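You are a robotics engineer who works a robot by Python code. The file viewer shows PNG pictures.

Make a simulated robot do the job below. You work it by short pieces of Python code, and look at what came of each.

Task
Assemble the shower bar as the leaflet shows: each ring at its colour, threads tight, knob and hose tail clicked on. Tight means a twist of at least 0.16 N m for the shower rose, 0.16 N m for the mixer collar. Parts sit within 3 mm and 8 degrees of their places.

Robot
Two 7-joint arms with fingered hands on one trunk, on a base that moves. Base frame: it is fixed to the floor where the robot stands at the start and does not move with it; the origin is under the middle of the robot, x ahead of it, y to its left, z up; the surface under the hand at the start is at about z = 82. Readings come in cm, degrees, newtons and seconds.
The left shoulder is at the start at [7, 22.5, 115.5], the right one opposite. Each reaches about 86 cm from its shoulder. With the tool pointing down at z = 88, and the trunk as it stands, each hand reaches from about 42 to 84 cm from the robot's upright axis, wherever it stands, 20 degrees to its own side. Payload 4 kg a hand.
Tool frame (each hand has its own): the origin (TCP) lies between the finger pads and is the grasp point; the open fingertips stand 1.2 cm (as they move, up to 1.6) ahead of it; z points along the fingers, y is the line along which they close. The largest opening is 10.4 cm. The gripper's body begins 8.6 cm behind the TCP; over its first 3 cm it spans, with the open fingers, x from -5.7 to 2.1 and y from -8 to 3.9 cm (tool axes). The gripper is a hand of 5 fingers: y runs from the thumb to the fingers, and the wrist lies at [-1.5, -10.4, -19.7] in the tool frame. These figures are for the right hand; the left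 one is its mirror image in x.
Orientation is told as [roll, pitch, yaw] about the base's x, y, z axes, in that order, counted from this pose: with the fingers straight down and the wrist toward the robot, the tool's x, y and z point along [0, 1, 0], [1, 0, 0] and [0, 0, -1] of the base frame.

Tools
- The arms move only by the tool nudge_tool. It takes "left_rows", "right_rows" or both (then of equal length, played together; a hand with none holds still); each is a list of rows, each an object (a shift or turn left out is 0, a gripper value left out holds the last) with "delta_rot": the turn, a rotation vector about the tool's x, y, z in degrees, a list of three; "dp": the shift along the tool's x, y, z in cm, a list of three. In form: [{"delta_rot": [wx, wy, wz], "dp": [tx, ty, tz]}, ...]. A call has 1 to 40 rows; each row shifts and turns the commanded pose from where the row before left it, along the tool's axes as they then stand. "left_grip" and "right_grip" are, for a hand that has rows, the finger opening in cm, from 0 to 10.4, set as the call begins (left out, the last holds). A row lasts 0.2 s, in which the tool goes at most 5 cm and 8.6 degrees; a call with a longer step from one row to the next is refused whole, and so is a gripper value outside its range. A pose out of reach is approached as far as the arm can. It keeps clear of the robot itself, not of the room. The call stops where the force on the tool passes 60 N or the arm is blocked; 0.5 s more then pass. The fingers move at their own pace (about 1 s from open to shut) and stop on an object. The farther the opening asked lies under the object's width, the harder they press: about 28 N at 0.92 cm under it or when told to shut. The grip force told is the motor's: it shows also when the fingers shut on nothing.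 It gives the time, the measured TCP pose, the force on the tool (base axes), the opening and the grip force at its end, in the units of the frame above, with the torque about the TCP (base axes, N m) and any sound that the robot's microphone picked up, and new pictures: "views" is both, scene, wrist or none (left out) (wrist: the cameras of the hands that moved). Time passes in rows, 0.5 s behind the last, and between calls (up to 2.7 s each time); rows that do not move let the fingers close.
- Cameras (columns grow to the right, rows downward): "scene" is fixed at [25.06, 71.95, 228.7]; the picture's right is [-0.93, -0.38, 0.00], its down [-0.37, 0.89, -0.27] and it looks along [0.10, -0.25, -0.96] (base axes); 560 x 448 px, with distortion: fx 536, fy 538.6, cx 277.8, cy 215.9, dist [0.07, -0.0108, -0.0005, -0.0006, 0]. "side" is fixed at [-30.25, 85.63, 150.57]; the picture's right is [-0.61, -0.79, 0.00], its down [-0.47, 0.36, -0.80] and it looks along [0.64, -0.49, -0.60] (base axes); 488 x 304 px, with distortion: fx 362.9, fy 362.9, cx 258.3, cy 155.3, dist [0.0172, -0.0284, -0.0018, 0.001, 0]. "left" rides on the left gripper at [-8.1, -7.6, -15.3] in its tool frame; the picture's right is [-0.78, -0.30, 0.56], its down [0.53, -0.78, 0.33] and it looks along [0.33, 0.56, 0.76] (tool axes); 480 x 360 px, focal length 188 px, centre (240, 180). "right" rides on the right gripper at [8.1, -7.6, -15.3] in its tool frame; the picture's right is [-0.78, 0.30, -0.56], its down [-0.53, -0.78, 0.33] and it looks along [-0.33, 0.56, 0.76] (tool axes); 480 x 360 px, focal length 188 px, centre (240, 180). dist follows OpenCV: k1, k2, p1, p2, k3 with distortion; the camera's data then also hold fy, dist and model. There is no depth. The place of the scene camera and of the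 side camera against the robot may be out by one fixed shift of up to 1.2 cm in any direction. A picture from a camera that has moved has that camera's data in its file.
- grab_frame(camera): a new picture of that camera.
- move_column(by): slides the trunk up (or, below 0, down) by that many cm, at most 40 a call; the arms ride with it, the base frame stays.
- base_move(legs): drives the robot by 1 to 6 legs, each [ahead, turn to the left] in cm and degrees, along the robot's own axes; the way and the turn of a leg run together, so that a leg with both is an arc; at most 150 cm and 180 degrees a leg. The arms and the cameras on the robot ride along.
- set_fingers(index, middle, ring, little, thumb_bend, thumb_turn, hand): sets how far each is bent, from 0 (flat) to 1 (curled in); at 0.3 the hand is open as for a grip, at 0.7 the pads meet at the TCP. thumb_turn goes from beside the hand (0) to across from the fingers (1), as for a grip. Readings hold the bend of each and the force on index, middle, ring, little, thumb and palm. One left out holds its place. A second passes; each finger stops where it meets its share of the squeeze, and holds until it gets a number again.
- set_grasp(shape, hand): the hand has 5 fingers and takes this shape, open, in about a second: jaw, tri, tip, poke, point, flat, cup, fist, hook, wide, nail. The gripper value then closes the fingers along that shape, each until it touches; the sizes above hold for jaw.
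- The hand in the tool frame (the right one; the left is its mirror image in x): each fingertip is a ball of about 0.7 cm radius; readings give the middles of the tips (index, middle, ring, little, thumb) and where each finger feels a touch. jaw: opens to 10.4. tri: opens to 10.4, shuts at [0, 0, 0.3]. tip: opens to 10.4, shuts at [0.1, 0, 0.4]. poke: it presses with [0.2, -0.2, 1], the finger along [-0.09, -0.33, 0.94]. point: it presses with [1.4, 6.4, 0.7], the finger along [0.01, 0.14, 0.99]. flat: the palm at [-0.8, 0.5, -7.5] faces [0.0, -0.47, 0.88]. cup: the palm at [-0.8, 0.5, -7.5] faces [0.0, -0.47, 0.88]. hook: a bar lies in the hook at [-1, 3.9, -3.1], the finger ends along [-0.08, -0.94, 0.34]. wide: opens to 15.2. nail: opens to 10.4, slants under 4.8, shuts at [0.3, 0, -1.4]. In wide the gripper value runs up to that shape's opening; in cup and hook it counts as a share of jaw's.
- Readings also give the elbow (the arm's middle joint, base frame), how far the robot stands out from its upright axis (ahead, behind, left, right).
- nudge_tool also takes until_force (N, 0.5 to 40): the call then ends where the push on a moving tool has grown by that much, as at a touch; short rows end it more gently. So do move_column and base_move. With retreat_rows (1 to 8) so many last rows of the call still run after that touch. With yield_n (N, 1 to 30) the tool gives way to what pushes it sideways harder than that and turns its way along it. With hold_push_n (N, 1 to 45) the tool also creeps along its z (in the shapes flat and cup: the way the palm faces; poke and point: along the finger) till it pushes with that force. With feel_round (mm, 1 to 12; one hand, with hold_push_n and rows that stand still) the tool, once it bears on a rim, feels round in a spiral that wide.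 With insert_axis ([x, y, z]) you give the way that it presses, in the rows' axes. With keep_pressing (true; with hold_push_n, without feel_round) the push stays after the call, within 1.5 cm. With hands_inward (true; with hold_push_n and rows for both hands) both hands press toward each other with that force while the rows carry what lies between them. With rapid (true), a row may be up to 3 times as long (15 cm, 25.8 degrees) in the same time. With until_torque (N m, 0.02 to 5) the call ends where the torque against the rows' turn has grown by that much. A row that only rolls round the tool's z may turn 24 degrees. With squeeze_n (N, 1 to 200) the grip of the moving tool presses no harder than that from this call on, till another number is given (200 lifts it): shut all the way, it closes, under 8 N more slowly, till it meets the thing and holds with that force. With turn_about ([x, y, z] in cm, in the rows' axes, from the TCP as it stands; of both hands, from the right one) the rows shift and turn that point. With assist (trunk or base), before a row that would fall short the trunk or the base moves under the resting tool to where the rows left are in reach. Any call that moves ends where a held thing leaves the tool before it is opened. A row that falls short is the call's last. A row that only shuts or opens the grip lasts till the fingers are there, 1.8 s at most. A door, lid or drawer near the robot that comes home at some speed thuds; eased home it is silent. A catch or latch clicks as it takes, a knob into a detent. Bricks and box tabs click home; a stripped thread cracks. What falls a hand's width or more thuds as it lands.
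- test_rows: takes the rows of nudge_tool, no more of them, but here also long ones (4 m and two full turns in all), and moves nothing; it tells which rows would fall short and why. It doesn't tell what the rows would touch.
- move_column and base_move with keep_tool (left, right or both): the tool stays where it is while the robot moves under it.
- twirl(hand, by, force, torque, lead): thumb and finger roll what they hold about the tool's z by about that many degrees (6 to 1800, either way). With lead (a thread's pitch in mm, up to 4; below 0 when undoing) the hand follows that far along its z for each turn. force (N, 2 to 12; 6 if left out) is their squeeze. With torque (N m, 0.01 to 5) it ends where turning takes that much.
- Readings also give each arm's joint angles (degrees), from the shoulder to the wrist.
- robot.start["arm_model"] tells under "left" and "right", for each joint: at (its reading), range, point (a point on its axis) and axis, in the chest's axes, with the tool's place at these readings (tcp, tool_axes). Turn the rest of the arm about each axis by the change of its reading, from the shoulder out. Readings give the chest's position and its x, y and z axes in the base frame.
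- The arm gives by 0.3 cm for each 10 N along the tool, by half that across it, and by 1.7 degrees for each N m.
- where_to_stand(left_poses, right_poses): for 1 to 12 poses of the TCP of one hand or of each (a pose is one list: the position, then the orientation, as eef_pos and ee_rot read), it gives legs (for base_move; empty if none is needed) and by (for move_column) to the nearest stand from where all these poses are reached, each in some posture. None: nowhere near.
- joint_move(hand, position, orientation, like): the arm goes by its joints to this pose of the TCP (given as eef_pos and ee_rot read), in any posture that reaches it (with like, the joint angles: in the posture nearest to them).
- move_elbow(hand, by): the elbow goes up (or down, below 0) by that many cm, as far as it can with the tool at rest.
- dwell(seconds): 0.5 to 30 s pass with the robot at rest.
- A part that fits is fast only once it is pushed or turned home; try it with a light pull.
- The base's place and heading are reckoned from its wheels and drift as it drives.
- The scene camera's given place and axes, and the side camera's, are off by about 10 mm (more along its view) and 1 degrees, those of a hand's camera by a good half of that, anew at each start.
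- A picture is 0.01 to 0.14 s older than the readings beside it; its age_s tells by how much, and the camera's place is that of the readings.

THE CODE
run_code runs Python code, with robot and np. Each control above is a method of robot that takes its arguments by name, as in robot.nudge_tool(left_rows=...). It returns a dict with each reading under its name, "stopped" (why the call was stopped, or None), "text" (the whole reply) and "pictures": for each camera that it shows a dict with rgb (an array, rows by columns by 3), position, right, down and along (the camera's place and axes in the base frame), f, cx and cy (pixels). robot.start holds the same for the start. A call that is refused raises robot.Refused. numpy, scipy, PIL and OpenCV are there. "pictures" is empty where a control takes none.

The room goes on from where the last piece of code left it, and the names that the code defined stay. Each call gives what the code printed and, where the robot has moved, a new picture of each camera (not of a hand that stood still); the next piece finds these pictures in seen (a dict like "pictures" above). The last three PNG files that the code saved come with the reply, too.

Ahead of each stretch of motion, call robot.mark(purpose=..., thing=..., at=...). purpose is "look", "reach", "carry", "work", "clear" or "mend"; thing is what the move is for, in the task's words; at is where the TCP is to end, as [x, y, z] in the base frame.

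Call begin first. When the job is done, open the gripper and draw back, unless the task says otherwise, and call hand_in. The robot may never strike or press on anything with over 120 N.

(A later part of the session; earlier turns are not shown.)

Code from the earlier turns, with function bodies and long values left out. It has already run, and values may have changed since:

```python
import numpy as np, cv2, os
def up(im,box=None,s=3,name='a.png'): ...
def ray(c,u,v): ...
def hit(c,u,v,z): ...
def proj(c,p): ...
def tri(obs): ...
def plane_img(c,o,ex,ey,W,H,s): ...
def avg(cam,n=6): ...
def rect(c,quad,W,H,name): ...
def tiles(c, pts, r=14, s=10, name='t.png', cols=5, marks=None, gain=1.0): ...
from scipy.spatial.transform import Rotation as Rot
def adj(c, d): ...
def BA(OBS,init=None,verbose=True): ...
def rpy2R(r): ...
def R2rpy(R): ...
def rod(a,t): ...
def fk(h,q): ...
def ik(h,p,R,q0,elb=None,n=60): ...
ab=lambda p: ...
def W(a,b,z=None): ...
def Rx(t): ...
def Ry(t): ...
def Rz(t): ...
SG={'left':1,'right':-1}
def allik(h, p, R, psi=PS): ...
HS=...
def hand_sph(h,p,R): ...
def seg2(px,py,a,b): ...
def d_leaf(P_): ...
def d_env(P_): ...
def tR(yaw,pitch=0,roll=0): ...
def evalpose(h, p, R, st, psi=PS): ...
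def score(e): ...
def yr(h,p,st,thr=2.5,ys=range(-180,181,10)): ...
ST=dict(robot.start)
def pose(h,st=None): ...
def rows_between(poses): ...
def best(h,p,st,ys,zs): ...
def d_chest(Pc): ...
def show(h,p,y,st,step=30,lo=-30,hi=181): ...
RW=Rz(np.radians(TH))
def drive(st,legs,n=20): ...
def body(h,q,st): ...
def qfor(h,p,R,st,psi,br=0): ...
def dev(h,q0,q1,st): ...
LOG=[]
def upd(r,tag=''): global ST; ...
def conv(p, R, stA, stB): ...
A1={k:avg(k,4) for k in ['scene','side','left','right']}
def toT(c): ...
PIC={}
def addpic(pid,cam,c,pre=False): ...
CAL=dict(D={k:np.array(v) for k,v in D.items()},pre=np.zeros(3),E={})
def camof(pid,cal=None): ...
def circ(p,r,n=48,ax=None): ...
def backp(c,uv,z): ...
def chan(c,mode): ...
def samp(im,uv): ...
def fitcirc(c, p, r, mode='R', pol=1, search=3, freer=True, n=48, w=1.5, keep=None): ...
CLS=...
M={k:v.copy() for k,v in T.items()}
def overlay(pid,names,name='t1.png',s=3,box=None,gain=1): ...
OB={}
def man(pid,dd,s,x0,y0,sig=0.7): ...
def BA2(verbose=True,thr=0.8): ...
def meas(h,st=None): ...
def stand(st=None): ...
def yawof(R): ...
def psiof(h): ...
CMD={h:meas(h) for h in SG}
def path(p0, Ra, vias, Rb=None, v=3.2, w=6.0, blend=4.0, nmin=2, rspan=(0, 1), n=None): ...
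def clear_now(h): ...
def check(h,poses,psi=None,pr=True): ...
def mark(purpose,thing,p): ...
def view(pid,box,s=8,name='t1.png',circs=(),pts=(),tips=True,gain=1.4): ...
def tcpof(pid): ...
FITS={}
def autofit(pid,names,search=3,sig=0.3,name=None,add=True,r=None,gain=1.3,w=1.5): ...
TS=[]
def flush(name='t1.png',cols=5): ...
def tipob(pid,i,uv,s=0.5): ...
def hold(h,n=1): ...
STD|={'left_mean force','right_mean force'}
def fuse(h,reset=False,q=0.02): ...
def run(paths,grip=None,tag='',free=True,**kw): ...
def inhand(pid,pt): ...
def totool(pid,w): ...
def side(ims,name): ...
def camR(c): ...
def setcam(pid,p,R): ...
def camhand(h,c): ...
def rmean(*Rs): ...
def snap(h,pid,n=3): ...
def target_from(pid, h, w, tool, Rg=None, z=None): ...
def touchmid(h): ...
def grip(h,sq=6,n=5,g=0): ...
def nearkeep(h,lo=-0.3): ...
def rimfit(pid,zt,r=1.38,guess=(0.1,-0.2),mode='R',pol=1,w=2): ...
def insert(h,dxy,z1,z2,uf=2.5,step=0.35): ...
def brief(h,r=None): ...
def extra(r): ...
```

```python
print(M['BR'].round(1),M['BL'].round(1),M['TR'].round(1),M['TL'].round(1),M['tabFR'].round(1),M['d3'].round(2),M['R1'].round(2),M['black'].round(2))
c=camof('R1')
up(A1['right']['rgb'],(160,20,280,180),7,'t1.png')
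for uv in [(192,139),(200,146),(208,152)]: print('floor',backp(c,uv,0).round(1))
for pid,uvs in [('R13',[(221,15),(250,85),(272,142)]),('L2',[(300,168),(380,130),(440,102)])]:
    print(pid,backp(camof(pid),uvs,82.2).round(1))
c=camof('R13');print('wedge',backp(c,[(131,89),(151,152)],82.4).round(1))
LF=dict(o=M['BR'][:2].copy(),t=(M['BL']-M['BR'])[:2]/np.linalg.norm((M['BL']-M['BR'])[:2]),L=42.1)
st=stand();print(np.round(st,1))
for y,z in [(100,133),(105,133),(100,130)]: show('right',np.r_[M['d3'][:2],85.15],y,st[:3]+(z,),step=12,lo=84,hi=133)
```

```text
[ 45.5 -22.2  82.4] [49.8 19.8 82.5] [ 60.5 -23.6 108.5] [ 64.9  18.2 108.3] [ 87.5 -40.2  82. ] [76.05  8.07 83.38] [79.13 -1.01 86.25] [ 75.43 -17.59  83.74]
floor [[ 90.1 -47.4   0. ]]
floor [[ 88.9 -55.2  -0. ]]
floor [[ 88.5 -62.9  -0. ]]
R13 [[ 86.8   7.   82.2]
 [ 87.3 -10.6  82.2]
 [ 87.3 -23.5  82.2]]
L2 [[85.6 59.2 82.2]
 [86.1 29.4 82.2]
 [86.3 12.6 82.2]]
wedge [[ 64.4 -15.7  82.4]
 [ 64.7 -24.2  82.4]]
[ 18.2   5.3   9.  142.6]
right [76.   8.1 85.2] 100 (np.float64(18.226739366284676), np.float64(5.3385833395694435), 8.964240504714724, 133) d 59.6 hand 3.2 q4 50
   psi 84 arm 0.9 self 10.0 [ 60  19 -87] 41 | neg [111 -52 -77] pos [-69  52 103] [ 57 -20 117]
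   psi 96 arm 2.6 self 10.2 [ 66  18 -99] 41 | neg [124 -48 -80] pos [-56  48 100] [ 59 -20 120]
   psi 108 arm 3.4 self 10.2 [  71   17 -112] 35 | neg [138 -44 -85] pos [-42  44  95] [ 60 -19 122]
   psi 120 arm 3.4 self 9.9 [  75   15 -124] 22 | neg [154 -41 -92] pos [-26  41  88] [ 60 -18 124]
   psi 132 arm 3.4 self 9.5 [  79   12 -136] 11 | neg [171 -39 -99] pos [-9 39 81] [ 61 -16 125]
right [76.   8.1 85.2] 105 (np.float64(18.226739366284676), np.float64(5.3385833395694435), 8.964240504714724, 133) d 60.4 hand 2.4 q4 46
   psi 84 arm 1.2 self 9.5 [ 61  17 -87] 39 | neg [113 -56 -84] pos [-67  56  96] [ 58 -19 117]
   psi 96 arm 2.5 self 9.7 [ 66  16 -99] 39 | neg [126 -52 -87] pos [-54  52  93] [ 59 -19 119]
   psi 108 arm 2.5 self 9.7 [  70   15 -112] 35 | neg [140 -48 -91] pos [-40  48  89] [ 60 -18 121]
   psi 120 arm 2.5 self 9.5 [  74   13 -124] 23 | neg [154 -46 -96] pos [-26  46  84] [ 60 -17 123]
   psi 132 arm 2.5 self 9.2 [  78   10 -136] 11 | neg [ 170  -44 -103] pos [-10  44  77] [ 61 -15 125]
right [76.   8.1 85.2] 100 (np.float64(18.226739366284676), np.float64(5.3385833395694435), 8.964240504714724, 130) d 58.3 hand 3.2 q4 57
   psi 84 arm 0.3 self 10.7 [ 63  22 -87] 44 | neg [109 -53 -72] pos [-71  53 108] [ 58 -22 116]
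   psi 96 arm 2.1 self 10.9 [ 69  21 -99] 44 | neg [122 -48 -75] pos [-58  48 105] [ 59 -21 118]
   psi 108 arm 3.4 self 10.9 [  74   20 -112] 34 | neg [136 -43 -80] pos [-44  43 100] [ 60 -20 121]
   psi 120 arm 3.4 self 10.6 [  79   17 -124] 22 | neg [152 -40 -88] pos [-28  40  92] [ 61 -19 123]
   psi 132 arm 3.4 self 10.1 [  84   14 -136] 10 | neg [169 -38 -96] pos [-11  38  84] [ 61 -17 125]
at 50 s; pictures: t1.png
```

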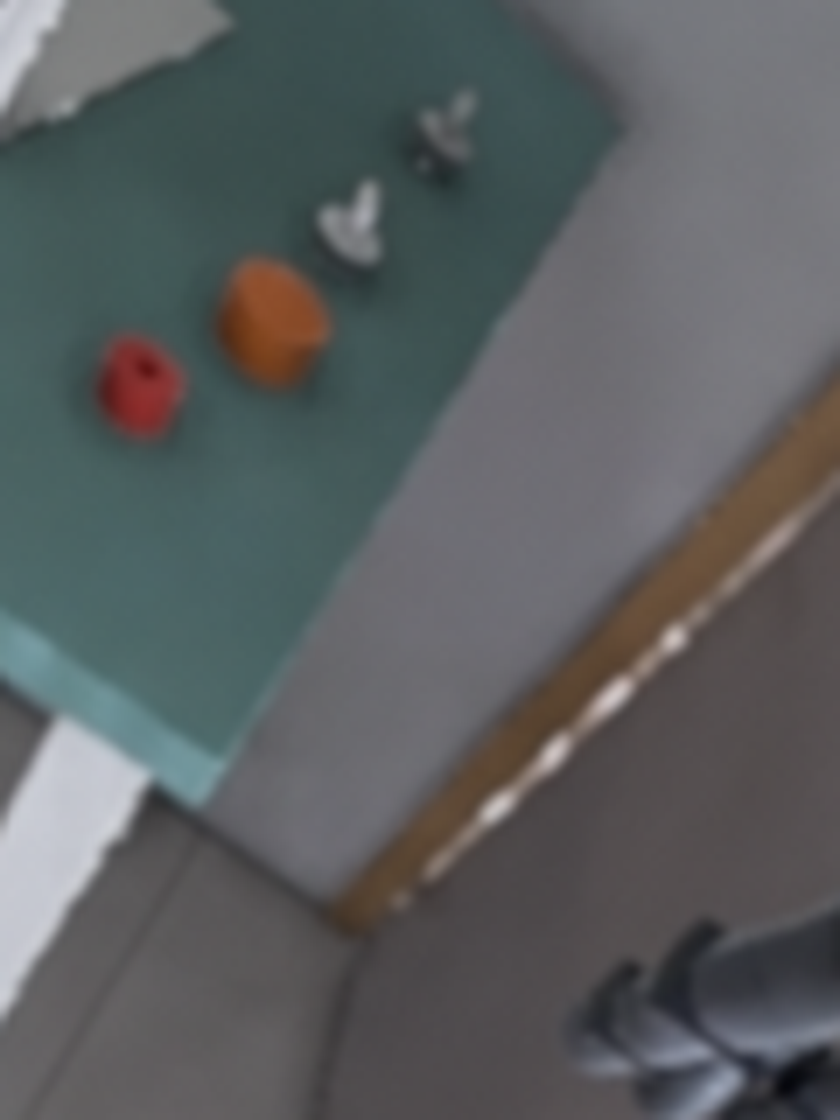

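```python
def d_env(P_): return np.minimum(np.minimum(d_leaf(P_),87.5-P_[...,0]),(P_[...,1]-(-83+0.2*(P_[...,0]+2)))*0.98-3)
def release(h,thing,g=2.4,dz=0.15):
    p,R=CMD[h];mark('clear',thing,p+[0,0,3]);return run({h:[CMD[h],(p+[0,0,dz*0.5],R),(p+[0,0,dz],R)]},grip=g)
p,R=CMD['right'];Rg=tR(100);tgt=np.r_[M['d3'][:2],96.5]-Rg@np.array([0.1,-0.15,0])
mk=lambda p,R:path(p,R,[np.r_[p[:2],95],[47,-4,108],[56,0,114.5],[74,6,114.5],tgt+[0,0,10],tgt],Rg,v=3.8,blend=6,rspan=(0.05,0.5))
ck=check('right',mk(p,R),psi=50)
if ck[0]>2 and ck[1]>1.5 and ck[2]:
    release('right','valve');ps=mk(*CMD['right'])
    mark('reach','valve',np.r_[tgt[:2],85.2])
    r=run({'right':ps});print(clear_now('right'),ST['right_elbow'])
```

```text
check right 21 rows; hand 3.7 arm 3.8 | every row is in reach
right t51.5 p[36.03 -6.75 89.65] yaw 69.8 err[-0.03  0.13 -0.05][-0.   0.1  0.1] F[-0.5 -0.2  0.1] T[-0.02 -0.05  0.04] gap 2.25 gf 0.0 ff[0.0, 0.0, 0.0, 0.0, 0.0, 0.0] q[-50  15  -4 124  42 -52 -66] psi 39.0 chest 142.59
right t56.2 p[76.27  8.33 96.51] yaw 100.2 err[0.15 0.1  0.01][ 0.1 -0.1  0.2] F[ 0.   0.  -0.8] T[0.01 0.04 0.  ] gap 2.25 gf 0.0 ff[0.0, 0.0, 0.0, 0.0, 0.1, 0.0] q[ 42   9 -34  54  64 -76 -76] psi 32.0 chest 142.56
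(np.float64(3.6), np.float64(3.7)) [54.01, 6.74, 119.43]
at 56 s; pictures: scene, right, side
```

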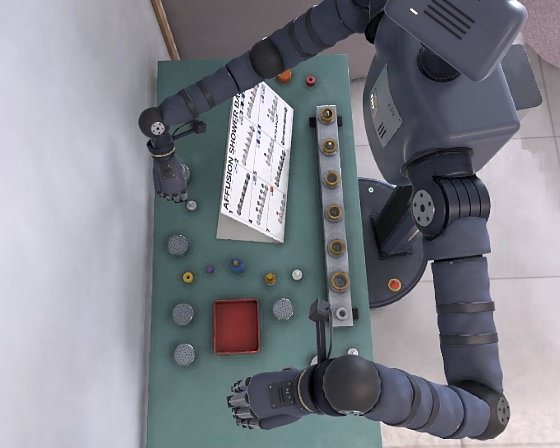

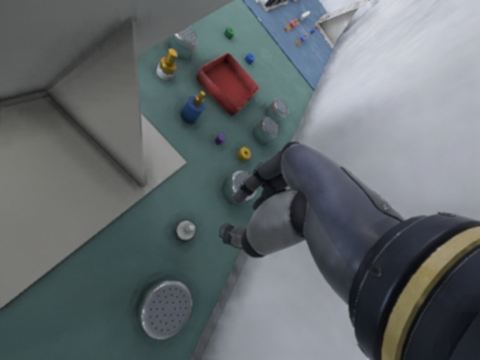

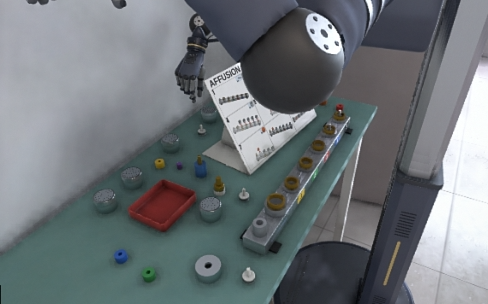

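```python
snap('right','R19');autofit('R19',['d3','yel'],search=3);flush('t1.png')
def elbow_to(h,psi):
    e=evalpose(h,*CMD[h],stand(),np.radians([psi*1.]));by=float(e['el'][0][2]-ST[h+'_elbow'][2]);r=upd(robot.move_elbow(hand=h,by=round(by,1)));print('elbow by',round(by,1));brief(h);extra(r)
elbow_to('right',113)
SD=BA2(verbose=False);pv=backp(camof('R19'),OB[('R19','d3')][0],M['d3'][2])[0];print(M['d3'],pv)
tgt=target_from('R19','right',pv,[0.08,-0.15,1.75]);print(tgt,CMD['right'][0]);print(clear_now('right'))
```

```text
R19 d3 d [-0.01 -0.05] r 1.425 rms 0.11 n 48 uv [185.7 229.6]
R19 yel d [-0.11 -0.05] r 1.407 rms 0.13 n 48 uv [245.5 152.3]
elbow by 13.9
right t58.4 p[76.22  8.34 96.49] yaw 100.1 err[-0.02  0.03 -0.02][-0.1 -0.1 -0. ] F[0. 0. 0.] T[-0.01 -0.03  0.  ] gap 2.25 gf 0.0 ff[0.0, 0.0, 0.0, 0.0, 0.0, 0.0] q[  74   18 -114   54  139  -43  -83] psi 109.0 chest 142.27
[76.05085463  8.04129438 83.38124331] [76.05713519  8.03821608 83.38124331]
[76.11672467  8.18784132 85.16164033] [76.23501295  8.30740889 96.50773211]
(np.float64(3.7), np.float64(3.8))
at 58 s; pictures: scene, side, t1.png
```

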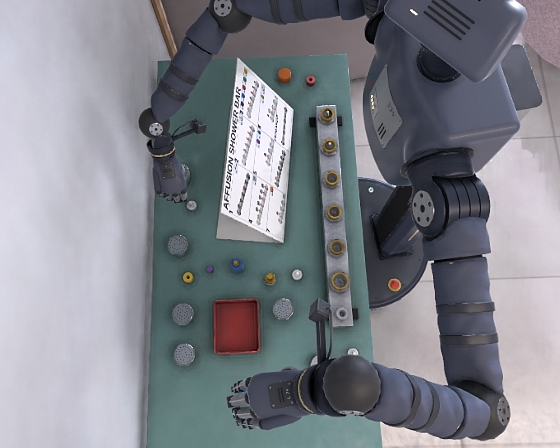

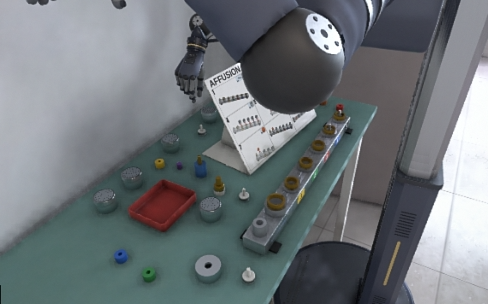

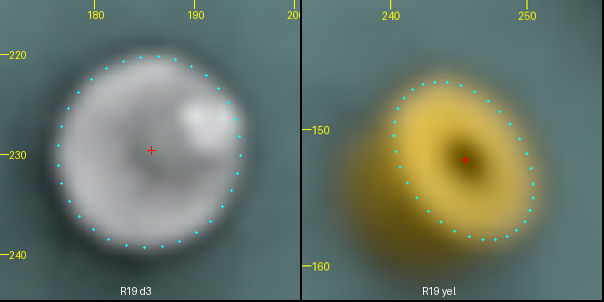

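```python
def column(by,hs=('left','right'),show_=None,**kw):
    r=upd(robot.move_column(by=float(by),**kw))
    for h in hs: CMD[h]=(CMD[h][0]+[0,0,by],CMD[h][1])
    if show_: brief(show_);fuse(show_,q=0.05)
    extra(r);return r
def col_clear(h,by):
    st=stand();q=np.array(ST[h+'_joint angles']);out=[]
    for t in np.linspace(0,1,6):
        Pw,r_,Pc,p=body(h,q,st[:3]+(st[3]+by*t,));out.append(np.minimum(d_leaf(Pw)-r_,99))
    out=np.array(out);return out[:,:len(HS)].min().round(1),out[:,len(HS):].min().round(1)
r=run({'right':path(*CMD['right'],[np.r_[tgt[:2],95.0]],n=3)},grip=2.0)
by=tgt[2]-CMD['right'][0][2];print(by,col_clear('right',by))
if min(col_clear('right',by))>2.5:
    column(by,show_='right',until_force=5)
    snap('right','R20');autofit('R20',['d3'],search=2);flush('t2.png');print(totool('R20',FITS[('R20','d3')]['p']).round(2),ST['right_fingertips'])
```

```text
right t59.5 p[76.    8.27 95.01] yaw 100.2 err[-0.12  0.08  0.01][ 0.  -0.   0.1] F[-0.4 -0.1 -0.1] T[ 0.01 -0.   -0.04] gap 1.8 gf 0.1 ff[0.0, 0.0, 0.1, 0.0, 0.1, 0.0] q[  71   17 -112   51  138  -43  -85] psi 108.0 chest 142.28
-9.84282347600697 (np.float64(3.1), np.float64(4.0))
right t66.2 p[75.96  8.18 85.2 ] yaw 100.1 err[-0.1  -0.04  0.04][-0.1 -0.  -0.1] F[-0.   1.3  0.2] T[-0.01  0.03  0.01] gap 1.9 gf 0.0 ff[0.0, 0.0, 0.0, 0.1, 0.0, 0.0] q[  71   18 -111   51  137  -44  -84] psi 107.0 chest 132.58
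R20 d3 d [-0.04 -0.05] r 1.419 rms 0.12 n 32 uv [224.4 216.1]
[ 0.06 -0.19  1.8 ] [[-0.01, 1.67, 0.4], [-0.84, -0.41, -4.71], [-2.44, -0.68, -5.53], [-3.58, -0.74, -6.11], [0.01, -1.81, 0.33]]
at 66 s; pictures: scene, right, left, side, t2.png
```

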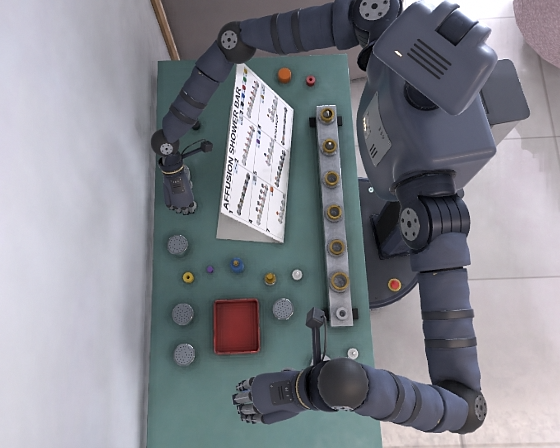

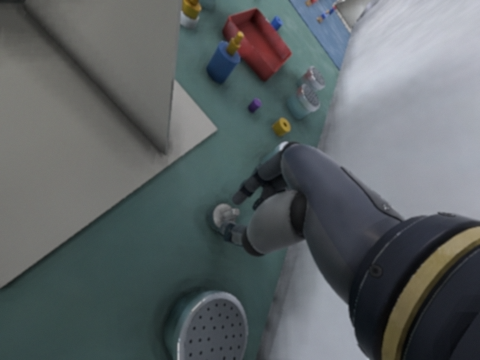

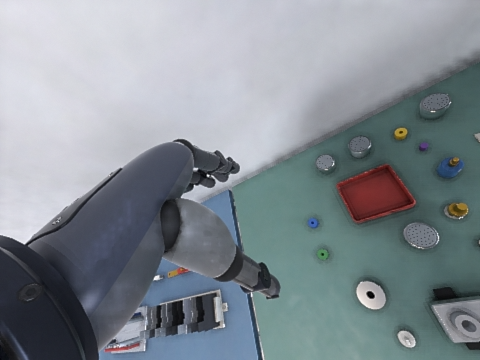

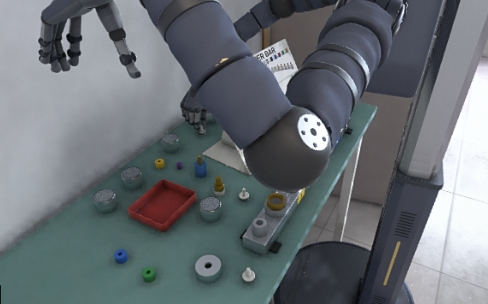

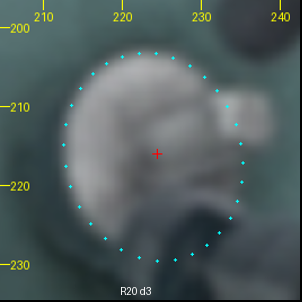

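```python
CMD['left']=meas('left');snap('left','L3')
r=grip('right');tm=touchmid('right');print(tm,r['right_fingertips'])
if tm is not None:
    Rg=tR(85);tgt=np.r_[M['s3'][:2],91.75]-Rg@np.array([tm[0],tm[1],0])
    mark('carry','valve',tgt-[0,0,2.3])
    column(10,show_='right')
    p,R=CMD['right']
    ps=path(p,R,[np.r_[p[:2],115.5],[56,2,115.5],[46,2,108],tgt+[0,0,4],tgt],Rg,v=3.5,blend=5,rspan=(0.45,0.95));ck=check('right',ps,psi=70)
    if ck[0]>2 and ck[2]:
        r=run({'right':ps});snap('right','R21');print(r['right_fingertips'])
        autofit('R21',['s4','s5'],search=2.5);flush('t2.png')
        view('R21',(190,192,245,247),13,'t1.png',[(M['s3'],1.4),(M['s3'],1.93)],tips=False,gain=1.2)
```

```text
right t68.1 p[75.93  8.22 85.2 ] yaw 100.2 err[-0.08  0.01  0.02][-0.  -0.   0.1] F[-0.   0.9  0.9] T[-0.01 -0.02  0.02] gap 0.17 gf 6.1 ff[6.3, 0.0, 0.0, 0.0, 6.2, 0.1] q[  71   18 -111   51  137  -44  -84] psi 107.0 chest 132.58
     {'right_touch': [[0.12, 0.39, 0.42], None, None, None, [0.18, -0.37, 0.34]]}
[0.15 0.01 0.38] [[0.17, 0.77, 0.56], [-0.83, -0.47, -5.61], [-2.41, -0.55, -6.4], [-3.56, -0.69, -6.76], [0.07, -0.94, 0.33]]
right t69.9 p[76.04  8.28 95.21] yaw 100.1 err[0.05 0.07 0.02][-0.  -0.  -0.1] F[0.2 0.8 0. ] T[0.   0.   0.01] gap 0.17 gf 5.7 ff[6.1, 0.1, 0.0, 0.0, 6.0, 0.0] q[  71   18 -111   51  136  -44  -84] psi 107.0 chest 142.59
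     {'right_touch': [[0.04, 0.42, 0.38], None, None, None, [0.05, -0.42, 0.29]]}
check right 23 rows; hand 3.8 arm 3.9 | every row is in reach
right t74.8 p[35.71  2.6  91.78] yaw 84.7 err[0.07 0.03 0.03][-0.3  0.3 -0.3] F[ 0.1 -1.  -0.7] T[-0.01  0.03 -0.01] gap 0.15 gf 5.8 ff[6.1, 0.0, 0.1, 0.0, 6.1, 0.1] q[  38   44 -116  125   -5  -42   41] psi 73.0 chest 142.6
     {'right_touch': [[0.12, 0.2, 0.41], None, None, None, [0.18, -0.45, 0.29]]}
[[0.17, 0.77, 0.56], [-0.8, -0.22, -5.8], [-2.51, -0.38, -6.59], [-3.66, -0.44, -7.11], [0.11, -0.96, 0.33]]
R21 s4 d [0.12 0.11] r 1.371 rms 0.02 n 48 uv [236.5 152.4]
R21 s5 d [0.12 0.16] r 1.337 rms 0.13 n 48 uv [249.7 108.5]
at 75 s; pictures: scene, right, left, side, t2.png, t1.png
```

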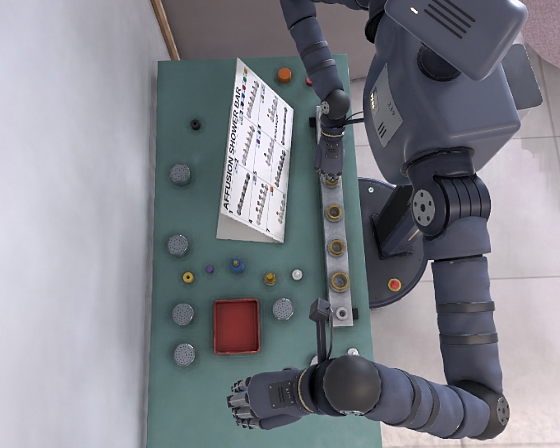

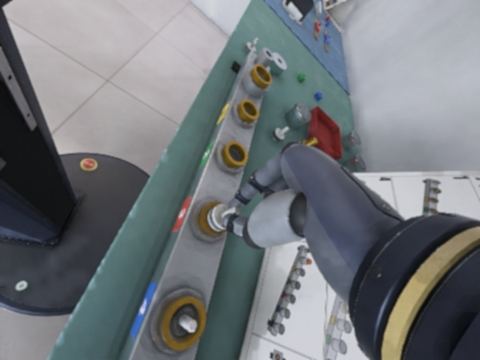

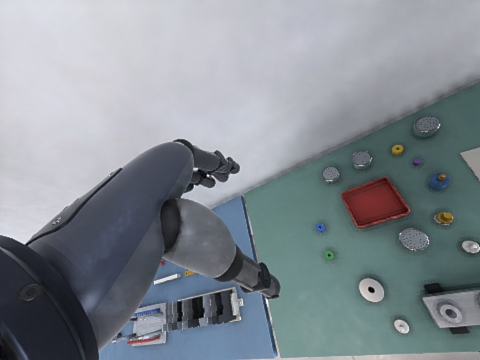

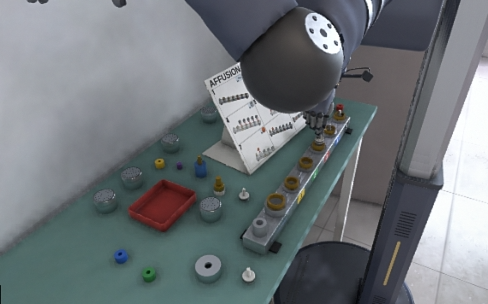

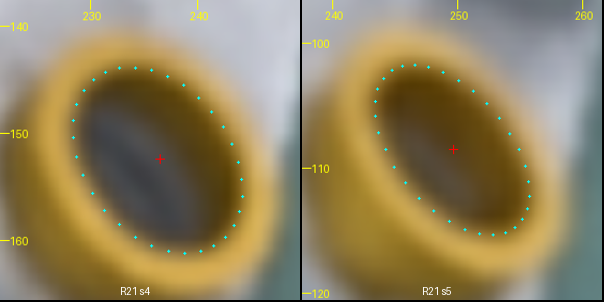

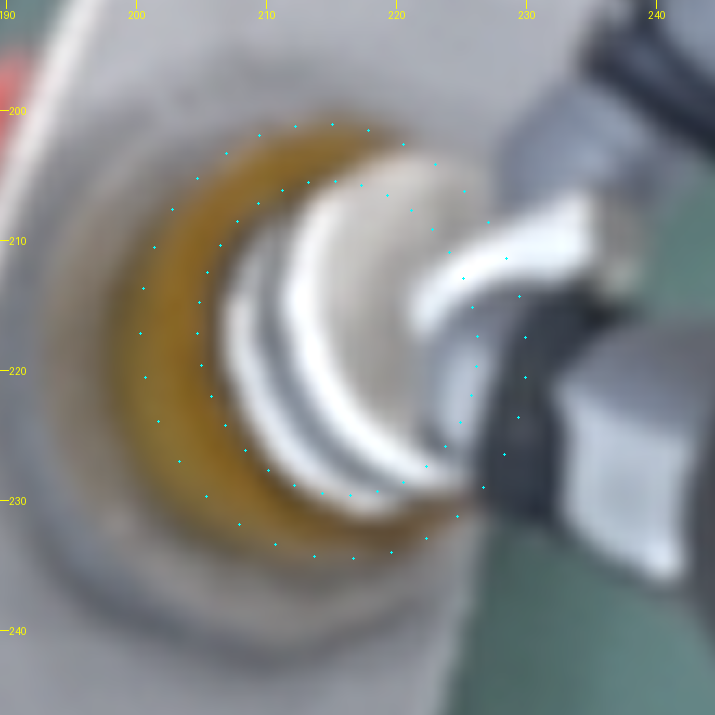

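```python
def sockfit_near(pid,s,r=1.42):
    h=PIC[pid]['cam'];sg=-SG[h]
    f=fitcirc(camof(pid),M[s],r,'R',-1,search=2,freer=False,keep=lambda uv,nr:(nr[:,1]<0.3)|(sg*nr[:,0]<-0.7))
    if f: OB[(pid,s)]=(f['uv'],0.4);print(pid,s,(f['p']-M[s]).round(2),f['n'])
    return f
sockfit_near('R21','s2');SD=BA2(verbose=False)
so=totool('R21',M['s3']);v,fl=rimfit('R21',3.08,guess=(0.15,-0.2));print(so.round(2),v.round(2),fl['n'])
d=so[:2]-v[:2]-[0.05,-0.12];print(d)
if np.abs(d).max()<0.4:
    dz=tcpof('R21')[0][2]-CMD['right'][0][2]
    r=insert('right',d,91.4-dz,89.5-dz)
    snap('right','R22')
    view('R22',(195,182,260,247),12,'t1.png',[(M['s3'],1.4),(M['s3'],1.93)],tips=False,gain=1.4)
```

```text
R21 s2 [0.13 0.08 0.  ] 23
[0.08 0.08 3.67] [ 0.12 -0.21  3.08] 18
[-0.08466486  0.40998364]
at 75 s; pictures: none, as the robot has not moved
```

```python
dz=tcpof('R21')[0][2]-CMD['right'][0][2]
r=insert('right',d*[1,0.95],91.45-dz,89.5-dz)
snap('right','R22')
view('R22',(195,182,260,247),12,'t1.png',[(M['s3'],1.4),(M['s3'],1.93)],tips=False,gain=1.4)
```

```text
right t76.3 p[35.66  2.83 91.24] yaw 84.7 err[-0.15 -0.14  1.75][-0.1  0.1 -0.1] F[ 0.5 -0.2  0.7] T[0.04 0.   0.01] gap 0.23 gf 5.9 ff[5.9, 0.0, 0.0, 0.1, 6.5, 0.0] q[  38   44 -116  124   -5  -41   41] psi 72.0 chest 142.6
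    stopped in row 5 (right hand): the force on the tool changed by as much as was asked; the commanded pose now lies on the row's line, as far along as t {'right_touch': [[0.16, 0.15, 0.37], None, None, None, [0.15, -0.71, 0.34]]}
at 76 s; pictures: scene, right, side, t1.png
```

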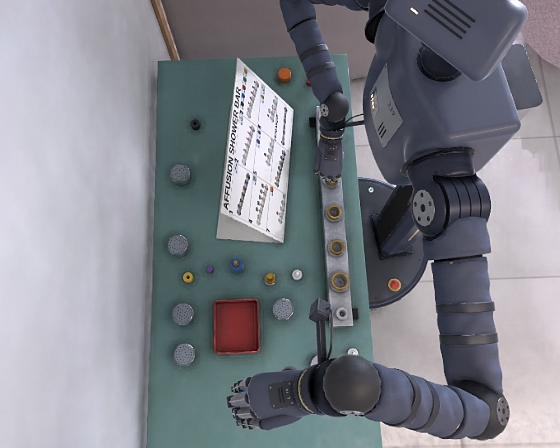

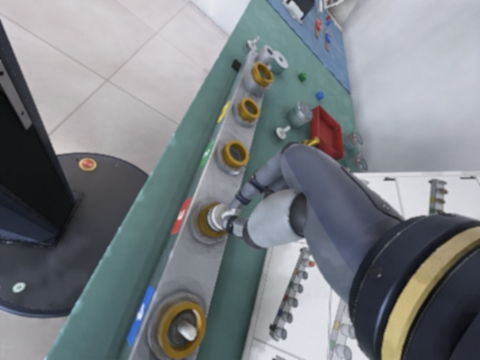

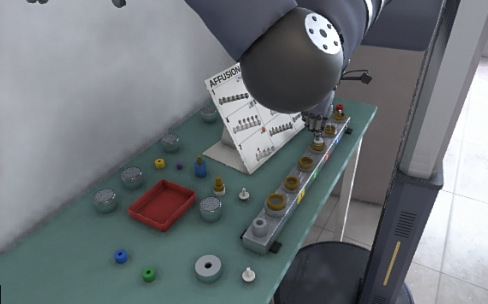

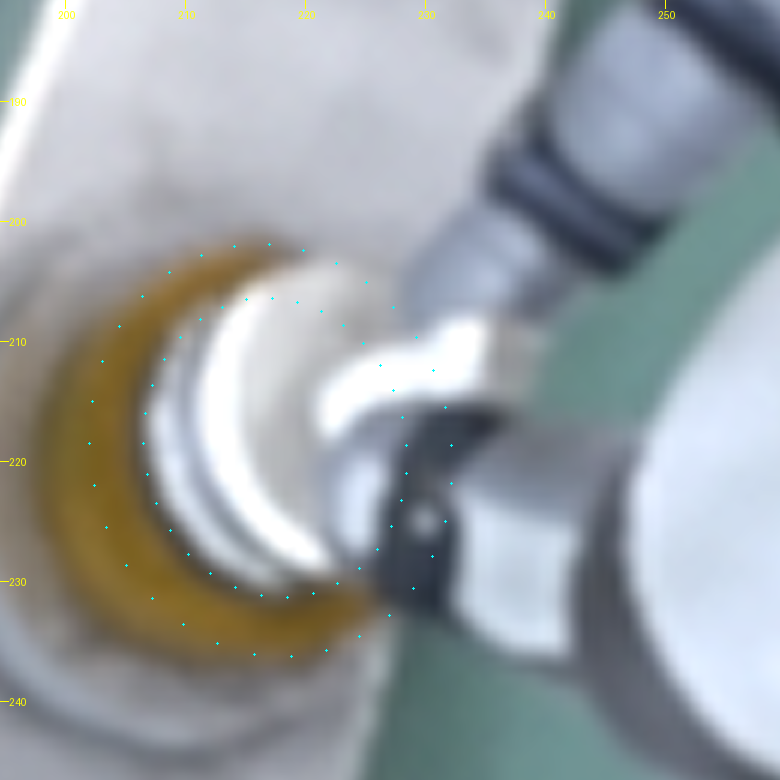

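```python
autofit('R22',['s4','s5'],search=2.5);TS.clear();sockfit_near('R22','s2');SD=BA2(verbose=False)
for pid,s,g in [('R11','s1',(0.1,-0.2)),('R17','s2',(0.15,-0.45)),('R21','s3',(0.12,-0.2)),('R22','s3',(0.15,-0.1))]:
    print(pid,tcpof(pid)[0].round(2),'socket',totool(pid,M[s]).round(2),'valve',rimfit(pid,3.08,guess=g,w=1.5)[0].round(2))
side([view(pid,(200,198,244,240),11,None,[(M[s],1.4),(M[s],1.93)],tips=False,gain=g) for pid,s,g in [('R11','s1',1.1),('R21','s3',0.95),('R22','s3',0.95)]],'t1.png')
up(avg('side')['rgb'],(300,115,340,160),20,'t2.png')
```

```text
R22 s4 d [-0.05  0.03] r 1.387 rms 0.01 n 48 uv [237.4 151.8]
R22 s5 d [-0.05  0.09] r 1.351 rms 0.14 n 48 uv [250.7 107.1]
R22 s2 [-0.07 -0.06  0.  ] 20
R11 [ 36.08 -17.26  91.21] socket [ 0.12 -0.33  3.1 ] valve [ 0.07 -0.17  3.08]
R17 [36.01 -7.02 91.22] socket [ 0.2  -0.51  3.11] valve [ 0.18 -0.47  3.08]
R21 [35.58  2.53 91.79] socket [0.08 0.08 3.68] valve [ 0.12 -0.21  3.08]
R22 [35.73  2.89 91.2 ] socket [ 0.2  -0.3   3.08] valve [ 0.13 -0.18  3.08]
at 76 s; pictures: t1.png, t2.png
```

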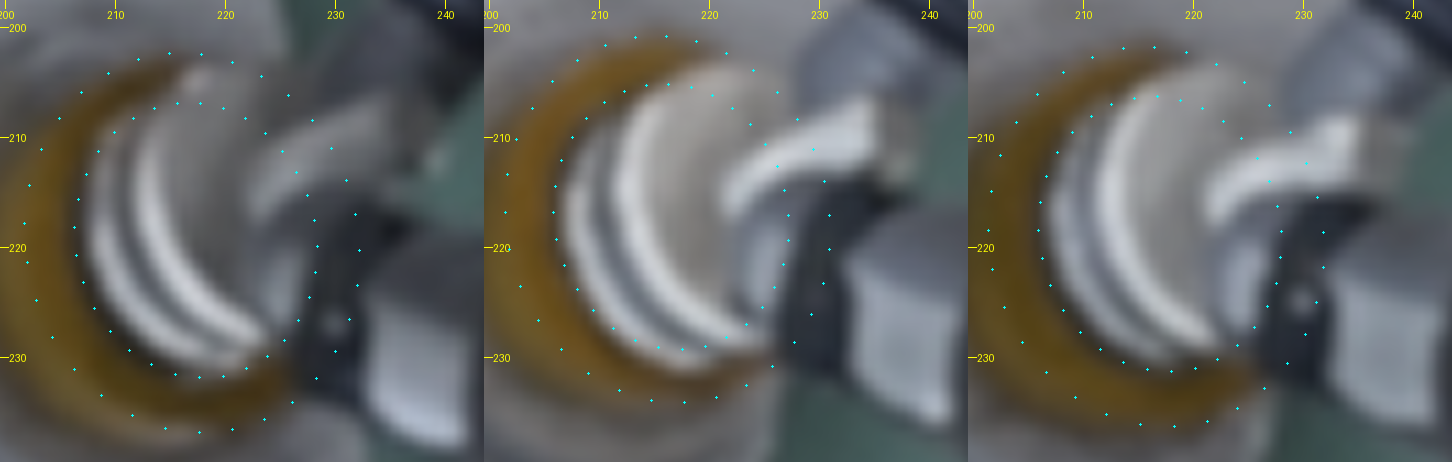

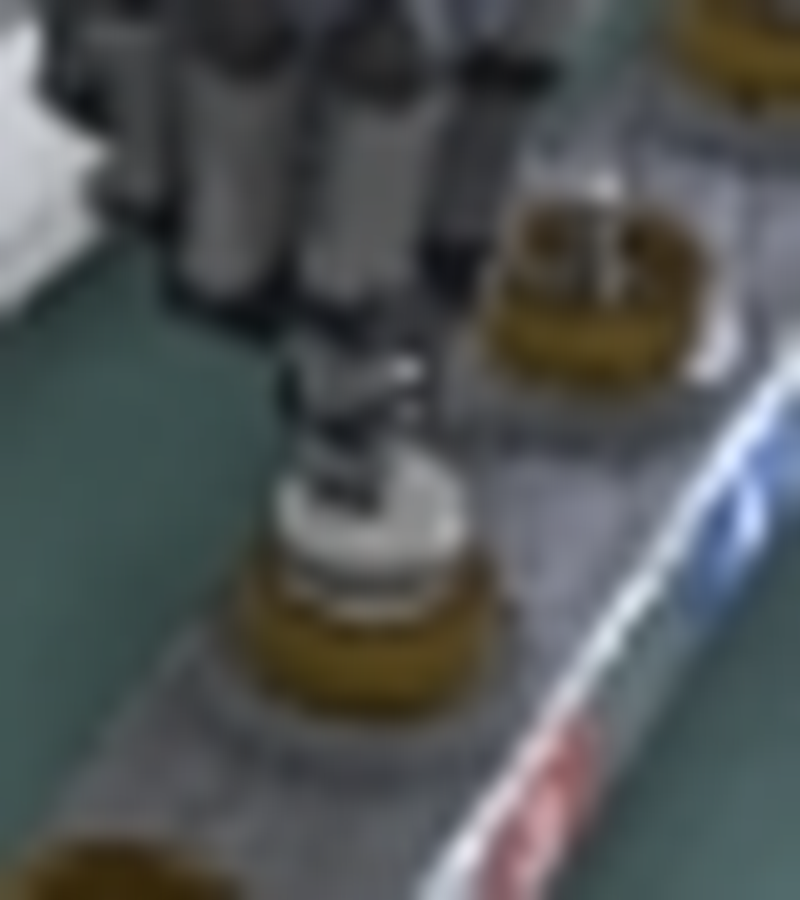

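```python
CMD['right']=(tcpof('R22')[0],CMD['right'][1])
r=insert('right',(0.02,-0.1),91.15,89.5,uf=3)
snap('right','R23')
view('R23',(195,182,260,247),12,'t1.png',[(M['s3'],1.4),(M['s3'],1.93)],tips=False,gain=1.2)
```

```text
right t77.7 p[35.59  2.88 91.05] yaw 84.7 err[-0.11  0.09  1.55][0. 0. 0.] F[-0.3 -0.3 -0.2] T[ 0.02 -0.01  0.01] gap 0.11 gf 5.6 ff[5.1, 0.0, 0.0, 0.0, 5.2, 0.0] q[  38   44 -115  124   -5  -41   41] psi 72.0 chest 142.6
    stopped in row 4 (right hand): the force on the tool changed by as much as was asked; the commanded pose now lies on the row's line, as far along as t {'right_touch': [[0.1, 0.26, 0.38], None, None, None, [0.16, -0.57, 0.45]]}
at 78 s; pictures: scene, side, t1.png
```

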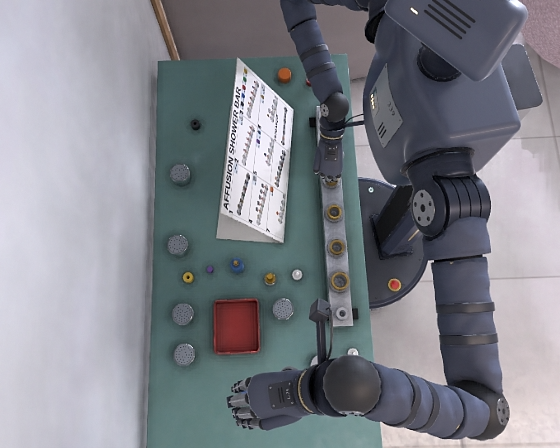

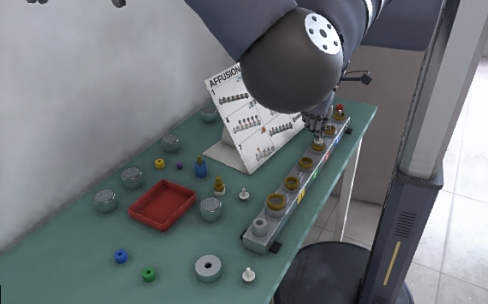

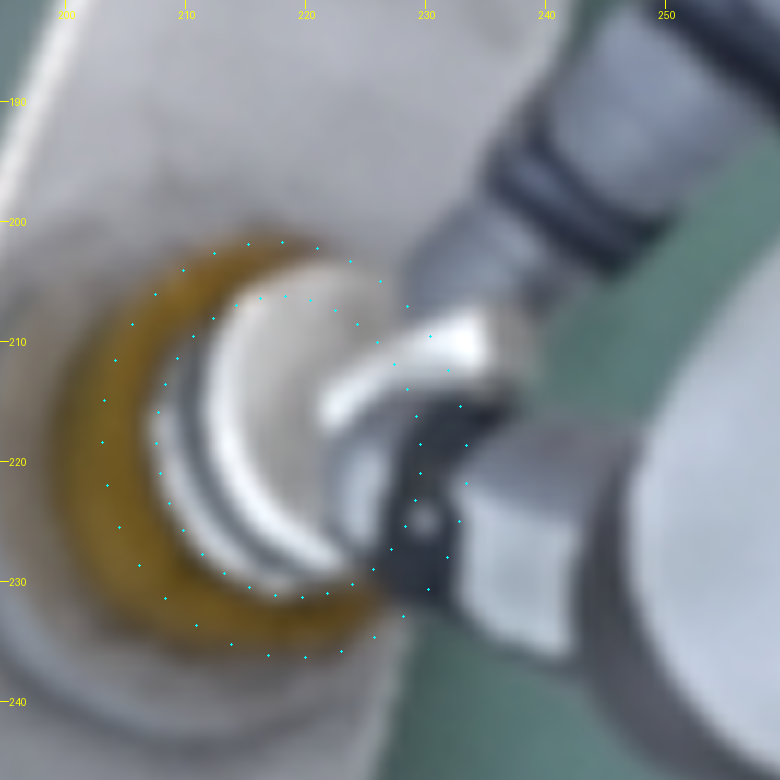

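```python
autofit('R23',['s4','s5'],search=2.5);TS.clear();sockfit_near('R23','s2');SD=BA2(verbose=False)
for pid,s,g in [('R22','s3',(0.15,-0.1)),('R23','s3',(0.15,-0.1))]:
    print(pid,tcpof(pid)[0].round(2),'socket',totool(pid,M[s]).round(2),'valve',rimfit(pid,3.08,guess=g,w=1.5)[0].round(2))
side([view(pid,(200,198,244,240),11,None,[],tips=False,gain=g) for pid,s,g in [('R21','s1',0.95),('R22','s3',0.95),('R23','s3',0.95)]],'t1.png')
up(avg('side',8)['rgb'],(300,125,340,160),20,'t2.png')
r_=LOG[-1][1];print(r_['text'])
```

```text
R23 s4 d [-0.06  0.09] r 1.377 rms 0.13 n 48 uv [238.5 151. ]
R23 s5 d [-0.05  0.15] r 1.352 rms 0.12 n 48 uv [251.8 106.3]
R23 s2 [-0.07  0.03  0.  ] 20
R22 [35.72  2.9  91.2 ] socket [ 0.2  -0.31  3.08] valve [ 0.13 -0.18  3.08]
R23 [35.67  2.84 91.01] socket [ 0.16 -0.24  2.89] valve [ 0.07 -0.22  3.08]
time: 77.7
left_eef_pos: [24.1, 74.16, 139.17]
left_ee_rot: [0.0, -0.1, 33.5]
left_ft_force: [-0.3, 0.0, -0.2]
left_torque: [-0.04, 0.0, -0.01]
left_finger_gap: 10.37
left_grasp_force: 0.1
left_shape: jaw
left_bend: [0.3, 0.3, 0.3, 0.3, 0.3, 0.97]
left_finger forces: [0.0, 0.1, 0.1, 0.0, 0.0, 0.0]
left_fingertips: [[-0.64, 5.76, 0.35], [1.05, 5.88, 0.38], [2.83, 5.98, 0.05], [4.33, 5.75, -1.9], [-0.04, -5.94, 0.2]]
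left_joint angles: [17.1, 78.7, 24.5, 112.8, 81.8, -98.0, 17.9]
left_elbow: [-7.72, 63.9, 137.88]
right_eef_pos: [31.17, 17.41, 91.05]
right_ee_rot: [0.3, 0.3, 109.3]
right_ft_force: [-0.2, -0.4, -0.2]
right_torque: [0.02, 0.0, 0.01]
right_finger_gap: 0.11
right_grasp_force: 5.6
right_shape: tip
right_bend: [0.68, 1.0, 1.0, 1.0, 0.69, 1.0]
right_finger forces: [5.1, 0.0, 0.0, 0.0, 5.2, 0.0]
right_fingertips: [[0.09, 0.88, 0.43], [-0.8, -0.22, -5.8], [-2.51, -0.38, -6.59], [-3.66, -0.44, -7.11], [0.09, -1.08, 0.35]]
right_touch: [[0.1, 0.26, 0.38], -, -, -, [0.16, -0.57, 0.45]]
right_joint angles: [37.6, 43.6, -115.4, 123.6, -5.0, -40.8, 41.3]
right_elbow: [56.79, -12.32, 122.23]
right joints allow a turn about the tool's z of: [160.0, -50.0]
trunk travel left (down, up): [-92.2, 1.8]
robot x, y, heading: [14.2, 12.58, 33.4]
stands out: [49.9, 27.0, 61.8, 51.4]
chest position: [14.26, 12.45, 142.6]
chest axes: [[0.8337, 0.5522, -0.0001], [-0.5522, 0.8337, -0.0002], [0.0, 0.0003, 1.0]]
stopped in row 4 (right hand): the force on the tool changed by as much as was asked; the commanded pose now lies on the row's line, as far along as the tool got
at 78 s; pictures: t1.png, t2.png
```

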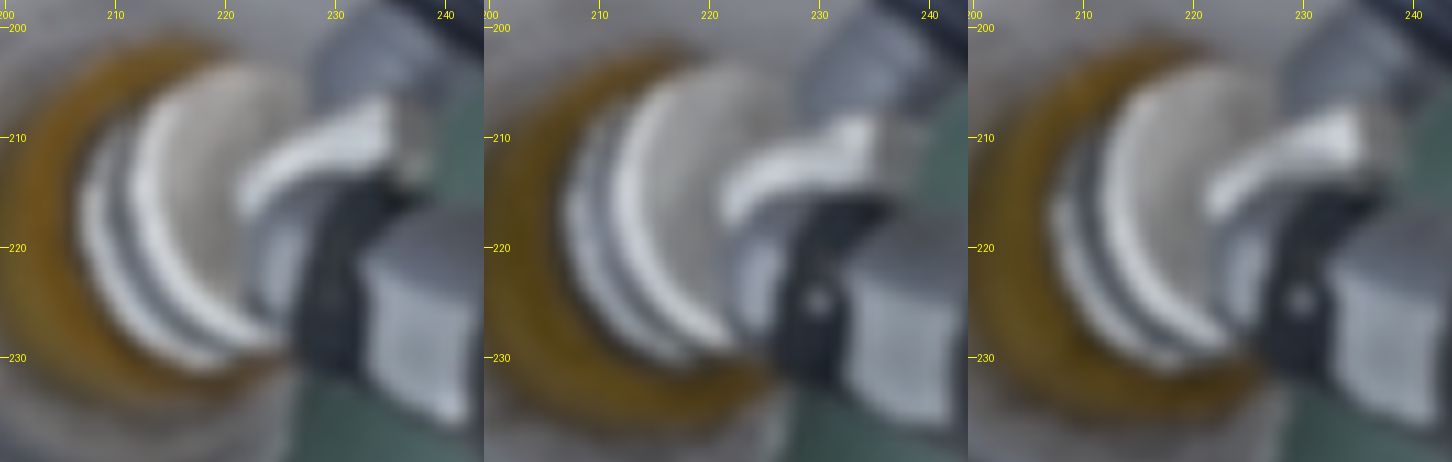

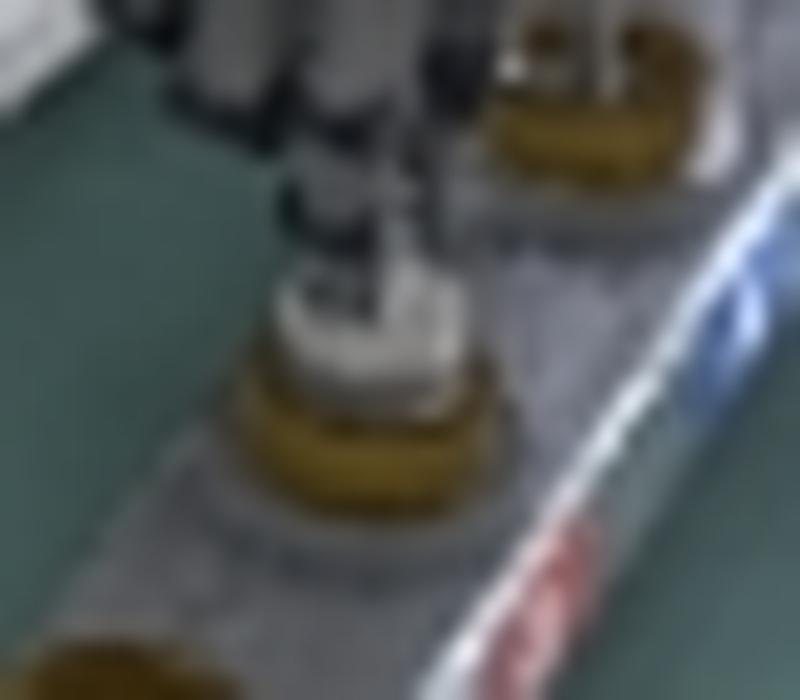

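```python
def wiggle(h,rad,n=8,turns=1,push=3,c0=(0,0),**kw):
    p,R=CMD[h];ps=[(p,R)]
    for i in range(1,n+1):
        t=2*np.pi*turns*i/n;a=rad*min(1,i/2,(n-i)/1.5)
        ps.append((p+R@np.array([c0[0]+a*np.cos(t),c0[1]+a*np.sin(t),0]),R))
    return run({h:ps},hold_push_n=push,**kw)
r=wiggle('right',0.07,n=8,c0=(0.02,0.03))
snap('right','R24')
view('R24',(195,182,260,247),12,'t1.png',[(M['s3'],1.4),(M['s3'],1.93)],tips=False,gain=1.2)
```

```text
right t79.7 p[35.72  2.87 90.13] yaw 84.7 err[ 0.15 -0.05 -0.92][0. 0. 0.] F[ 0.5  0.3 -0.4] T[ 0.01  0.04 -0.02] gap 0.11 gf 6.2 ff[5.8, 0.0, 0.0, 0.0, 5.8, 0.0] q[  37   43 -115  122   -6  -40   42] psi 72.0 chest 142.6
     {'right_touch': [[0.15, 0.36, 0.35], None, None, None, [0.01, -0.54, 0.4]]}
at 80 s; pictures: scene, right, side, t1.png
```

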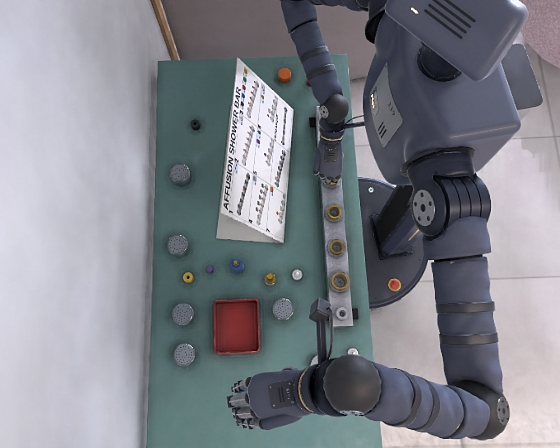

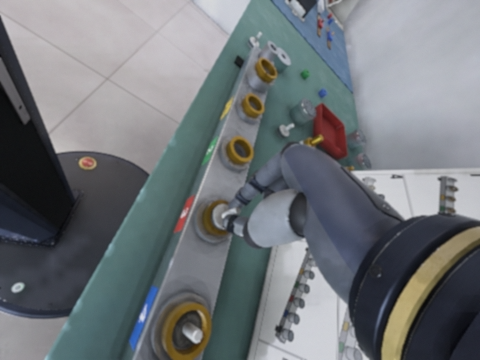

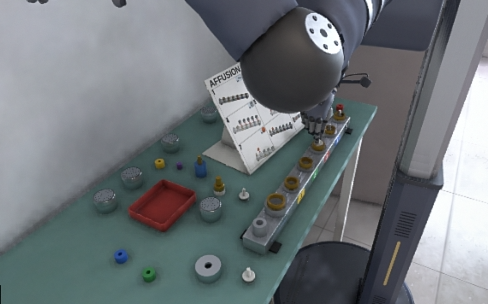

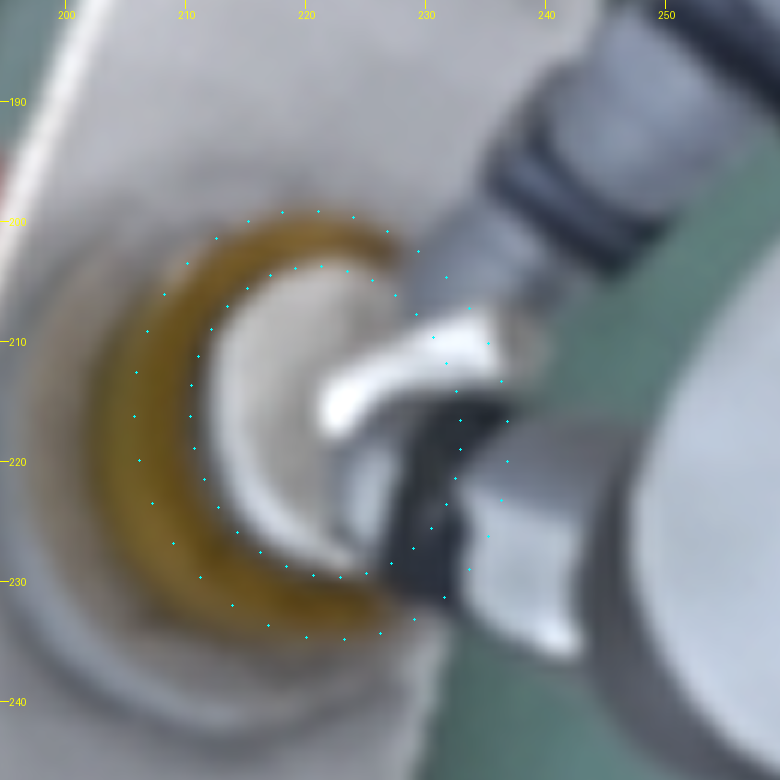

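```python
p,R=CMD['right']
r=run({'right':path(p,R,[np.r_[p[:2],89.5]],n=3)},until_force=3)
if not r['stopped']:
    release('right','valve',g=2.4)
    p,R=CMD['right'];Rg=tR(40);tgt=np.r_[M['red'][:2],89.0]
    ps=path(p,R,[np.r_[p[:2],94],[38,-22,94.5],tgt+[0,0,2],tgt],Rg,v=3.5,rspan=(0.15,0.95));ck=check('right',ps)
    if ck[0]>2 and ck[2]:
        mark('reach','red ring',np.r_[tgt[:2],83.6])
        r=run({'right':ps});snap('right','R25')
        autofit('R25',['red','knob'],search=2.5);flush('t2.png')
up(avg('scene',6)['rgb'],(310,95,360,200),10,'t1.png')
```

```text
right t80.6 p[35.73  2.88 89.37] yaw 84.7 err[ 0.01  0.02 -0.13][0. 0. 0.] F[ 0.3 -0.6 -0.7] T[-0.03  0.03  0.03] gap 0.11 gf 5.7 ff[5.6, 0.0, 0.1, 0.0, 6.0, 0.0] q[  36   43 -115  120   -6  -39   42] psi 72.0 chest 142.6
     {'right_touch': [[0.11, 0.35, 0.41], None, None, None, [0.03, -0.55, 0.39]]}
right t82.4 p[35.75  2.92 89.54] yaw 84.7 err[ 0.02  0.05 -0.04][0. 0. 0.] F[-0.2  0.2 -0.2] T[-0.01 -0.02  0.04] gap 2.28 gf 0.2 ff[0.1, 0.0, 0.0, 0.0, 0.0, 0.0] q[  36   43 -115  121   -6  -39   42] psi 72.0 chest 142.6
check right 14 rows; hand 6.8 arm 12.9 | every row is in reach
right t85.6 p[ 39.89 -31.3   88.98] yaw 40.2 err[ 0.07  0.19 -0.02][ 0.2 -0.4  0.2] F[-1.1  0.8  0.1] T[-0.01  0.02 -0.01] gap 2.28 gf 0.1 ff[0.0, 0.0, 0.0, 0.1, 0.1, 0.0] q[  9  86 -99 106 -92 -31 145] psi 179.0 chest 142.63
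R25 red d [0.09 0.07] r 1.366 rms 0.14 n 42 uv [211.  220.6]
R25 knob fail
at 86 s; pictures: scene, right, side, t2.png, t1.png
```

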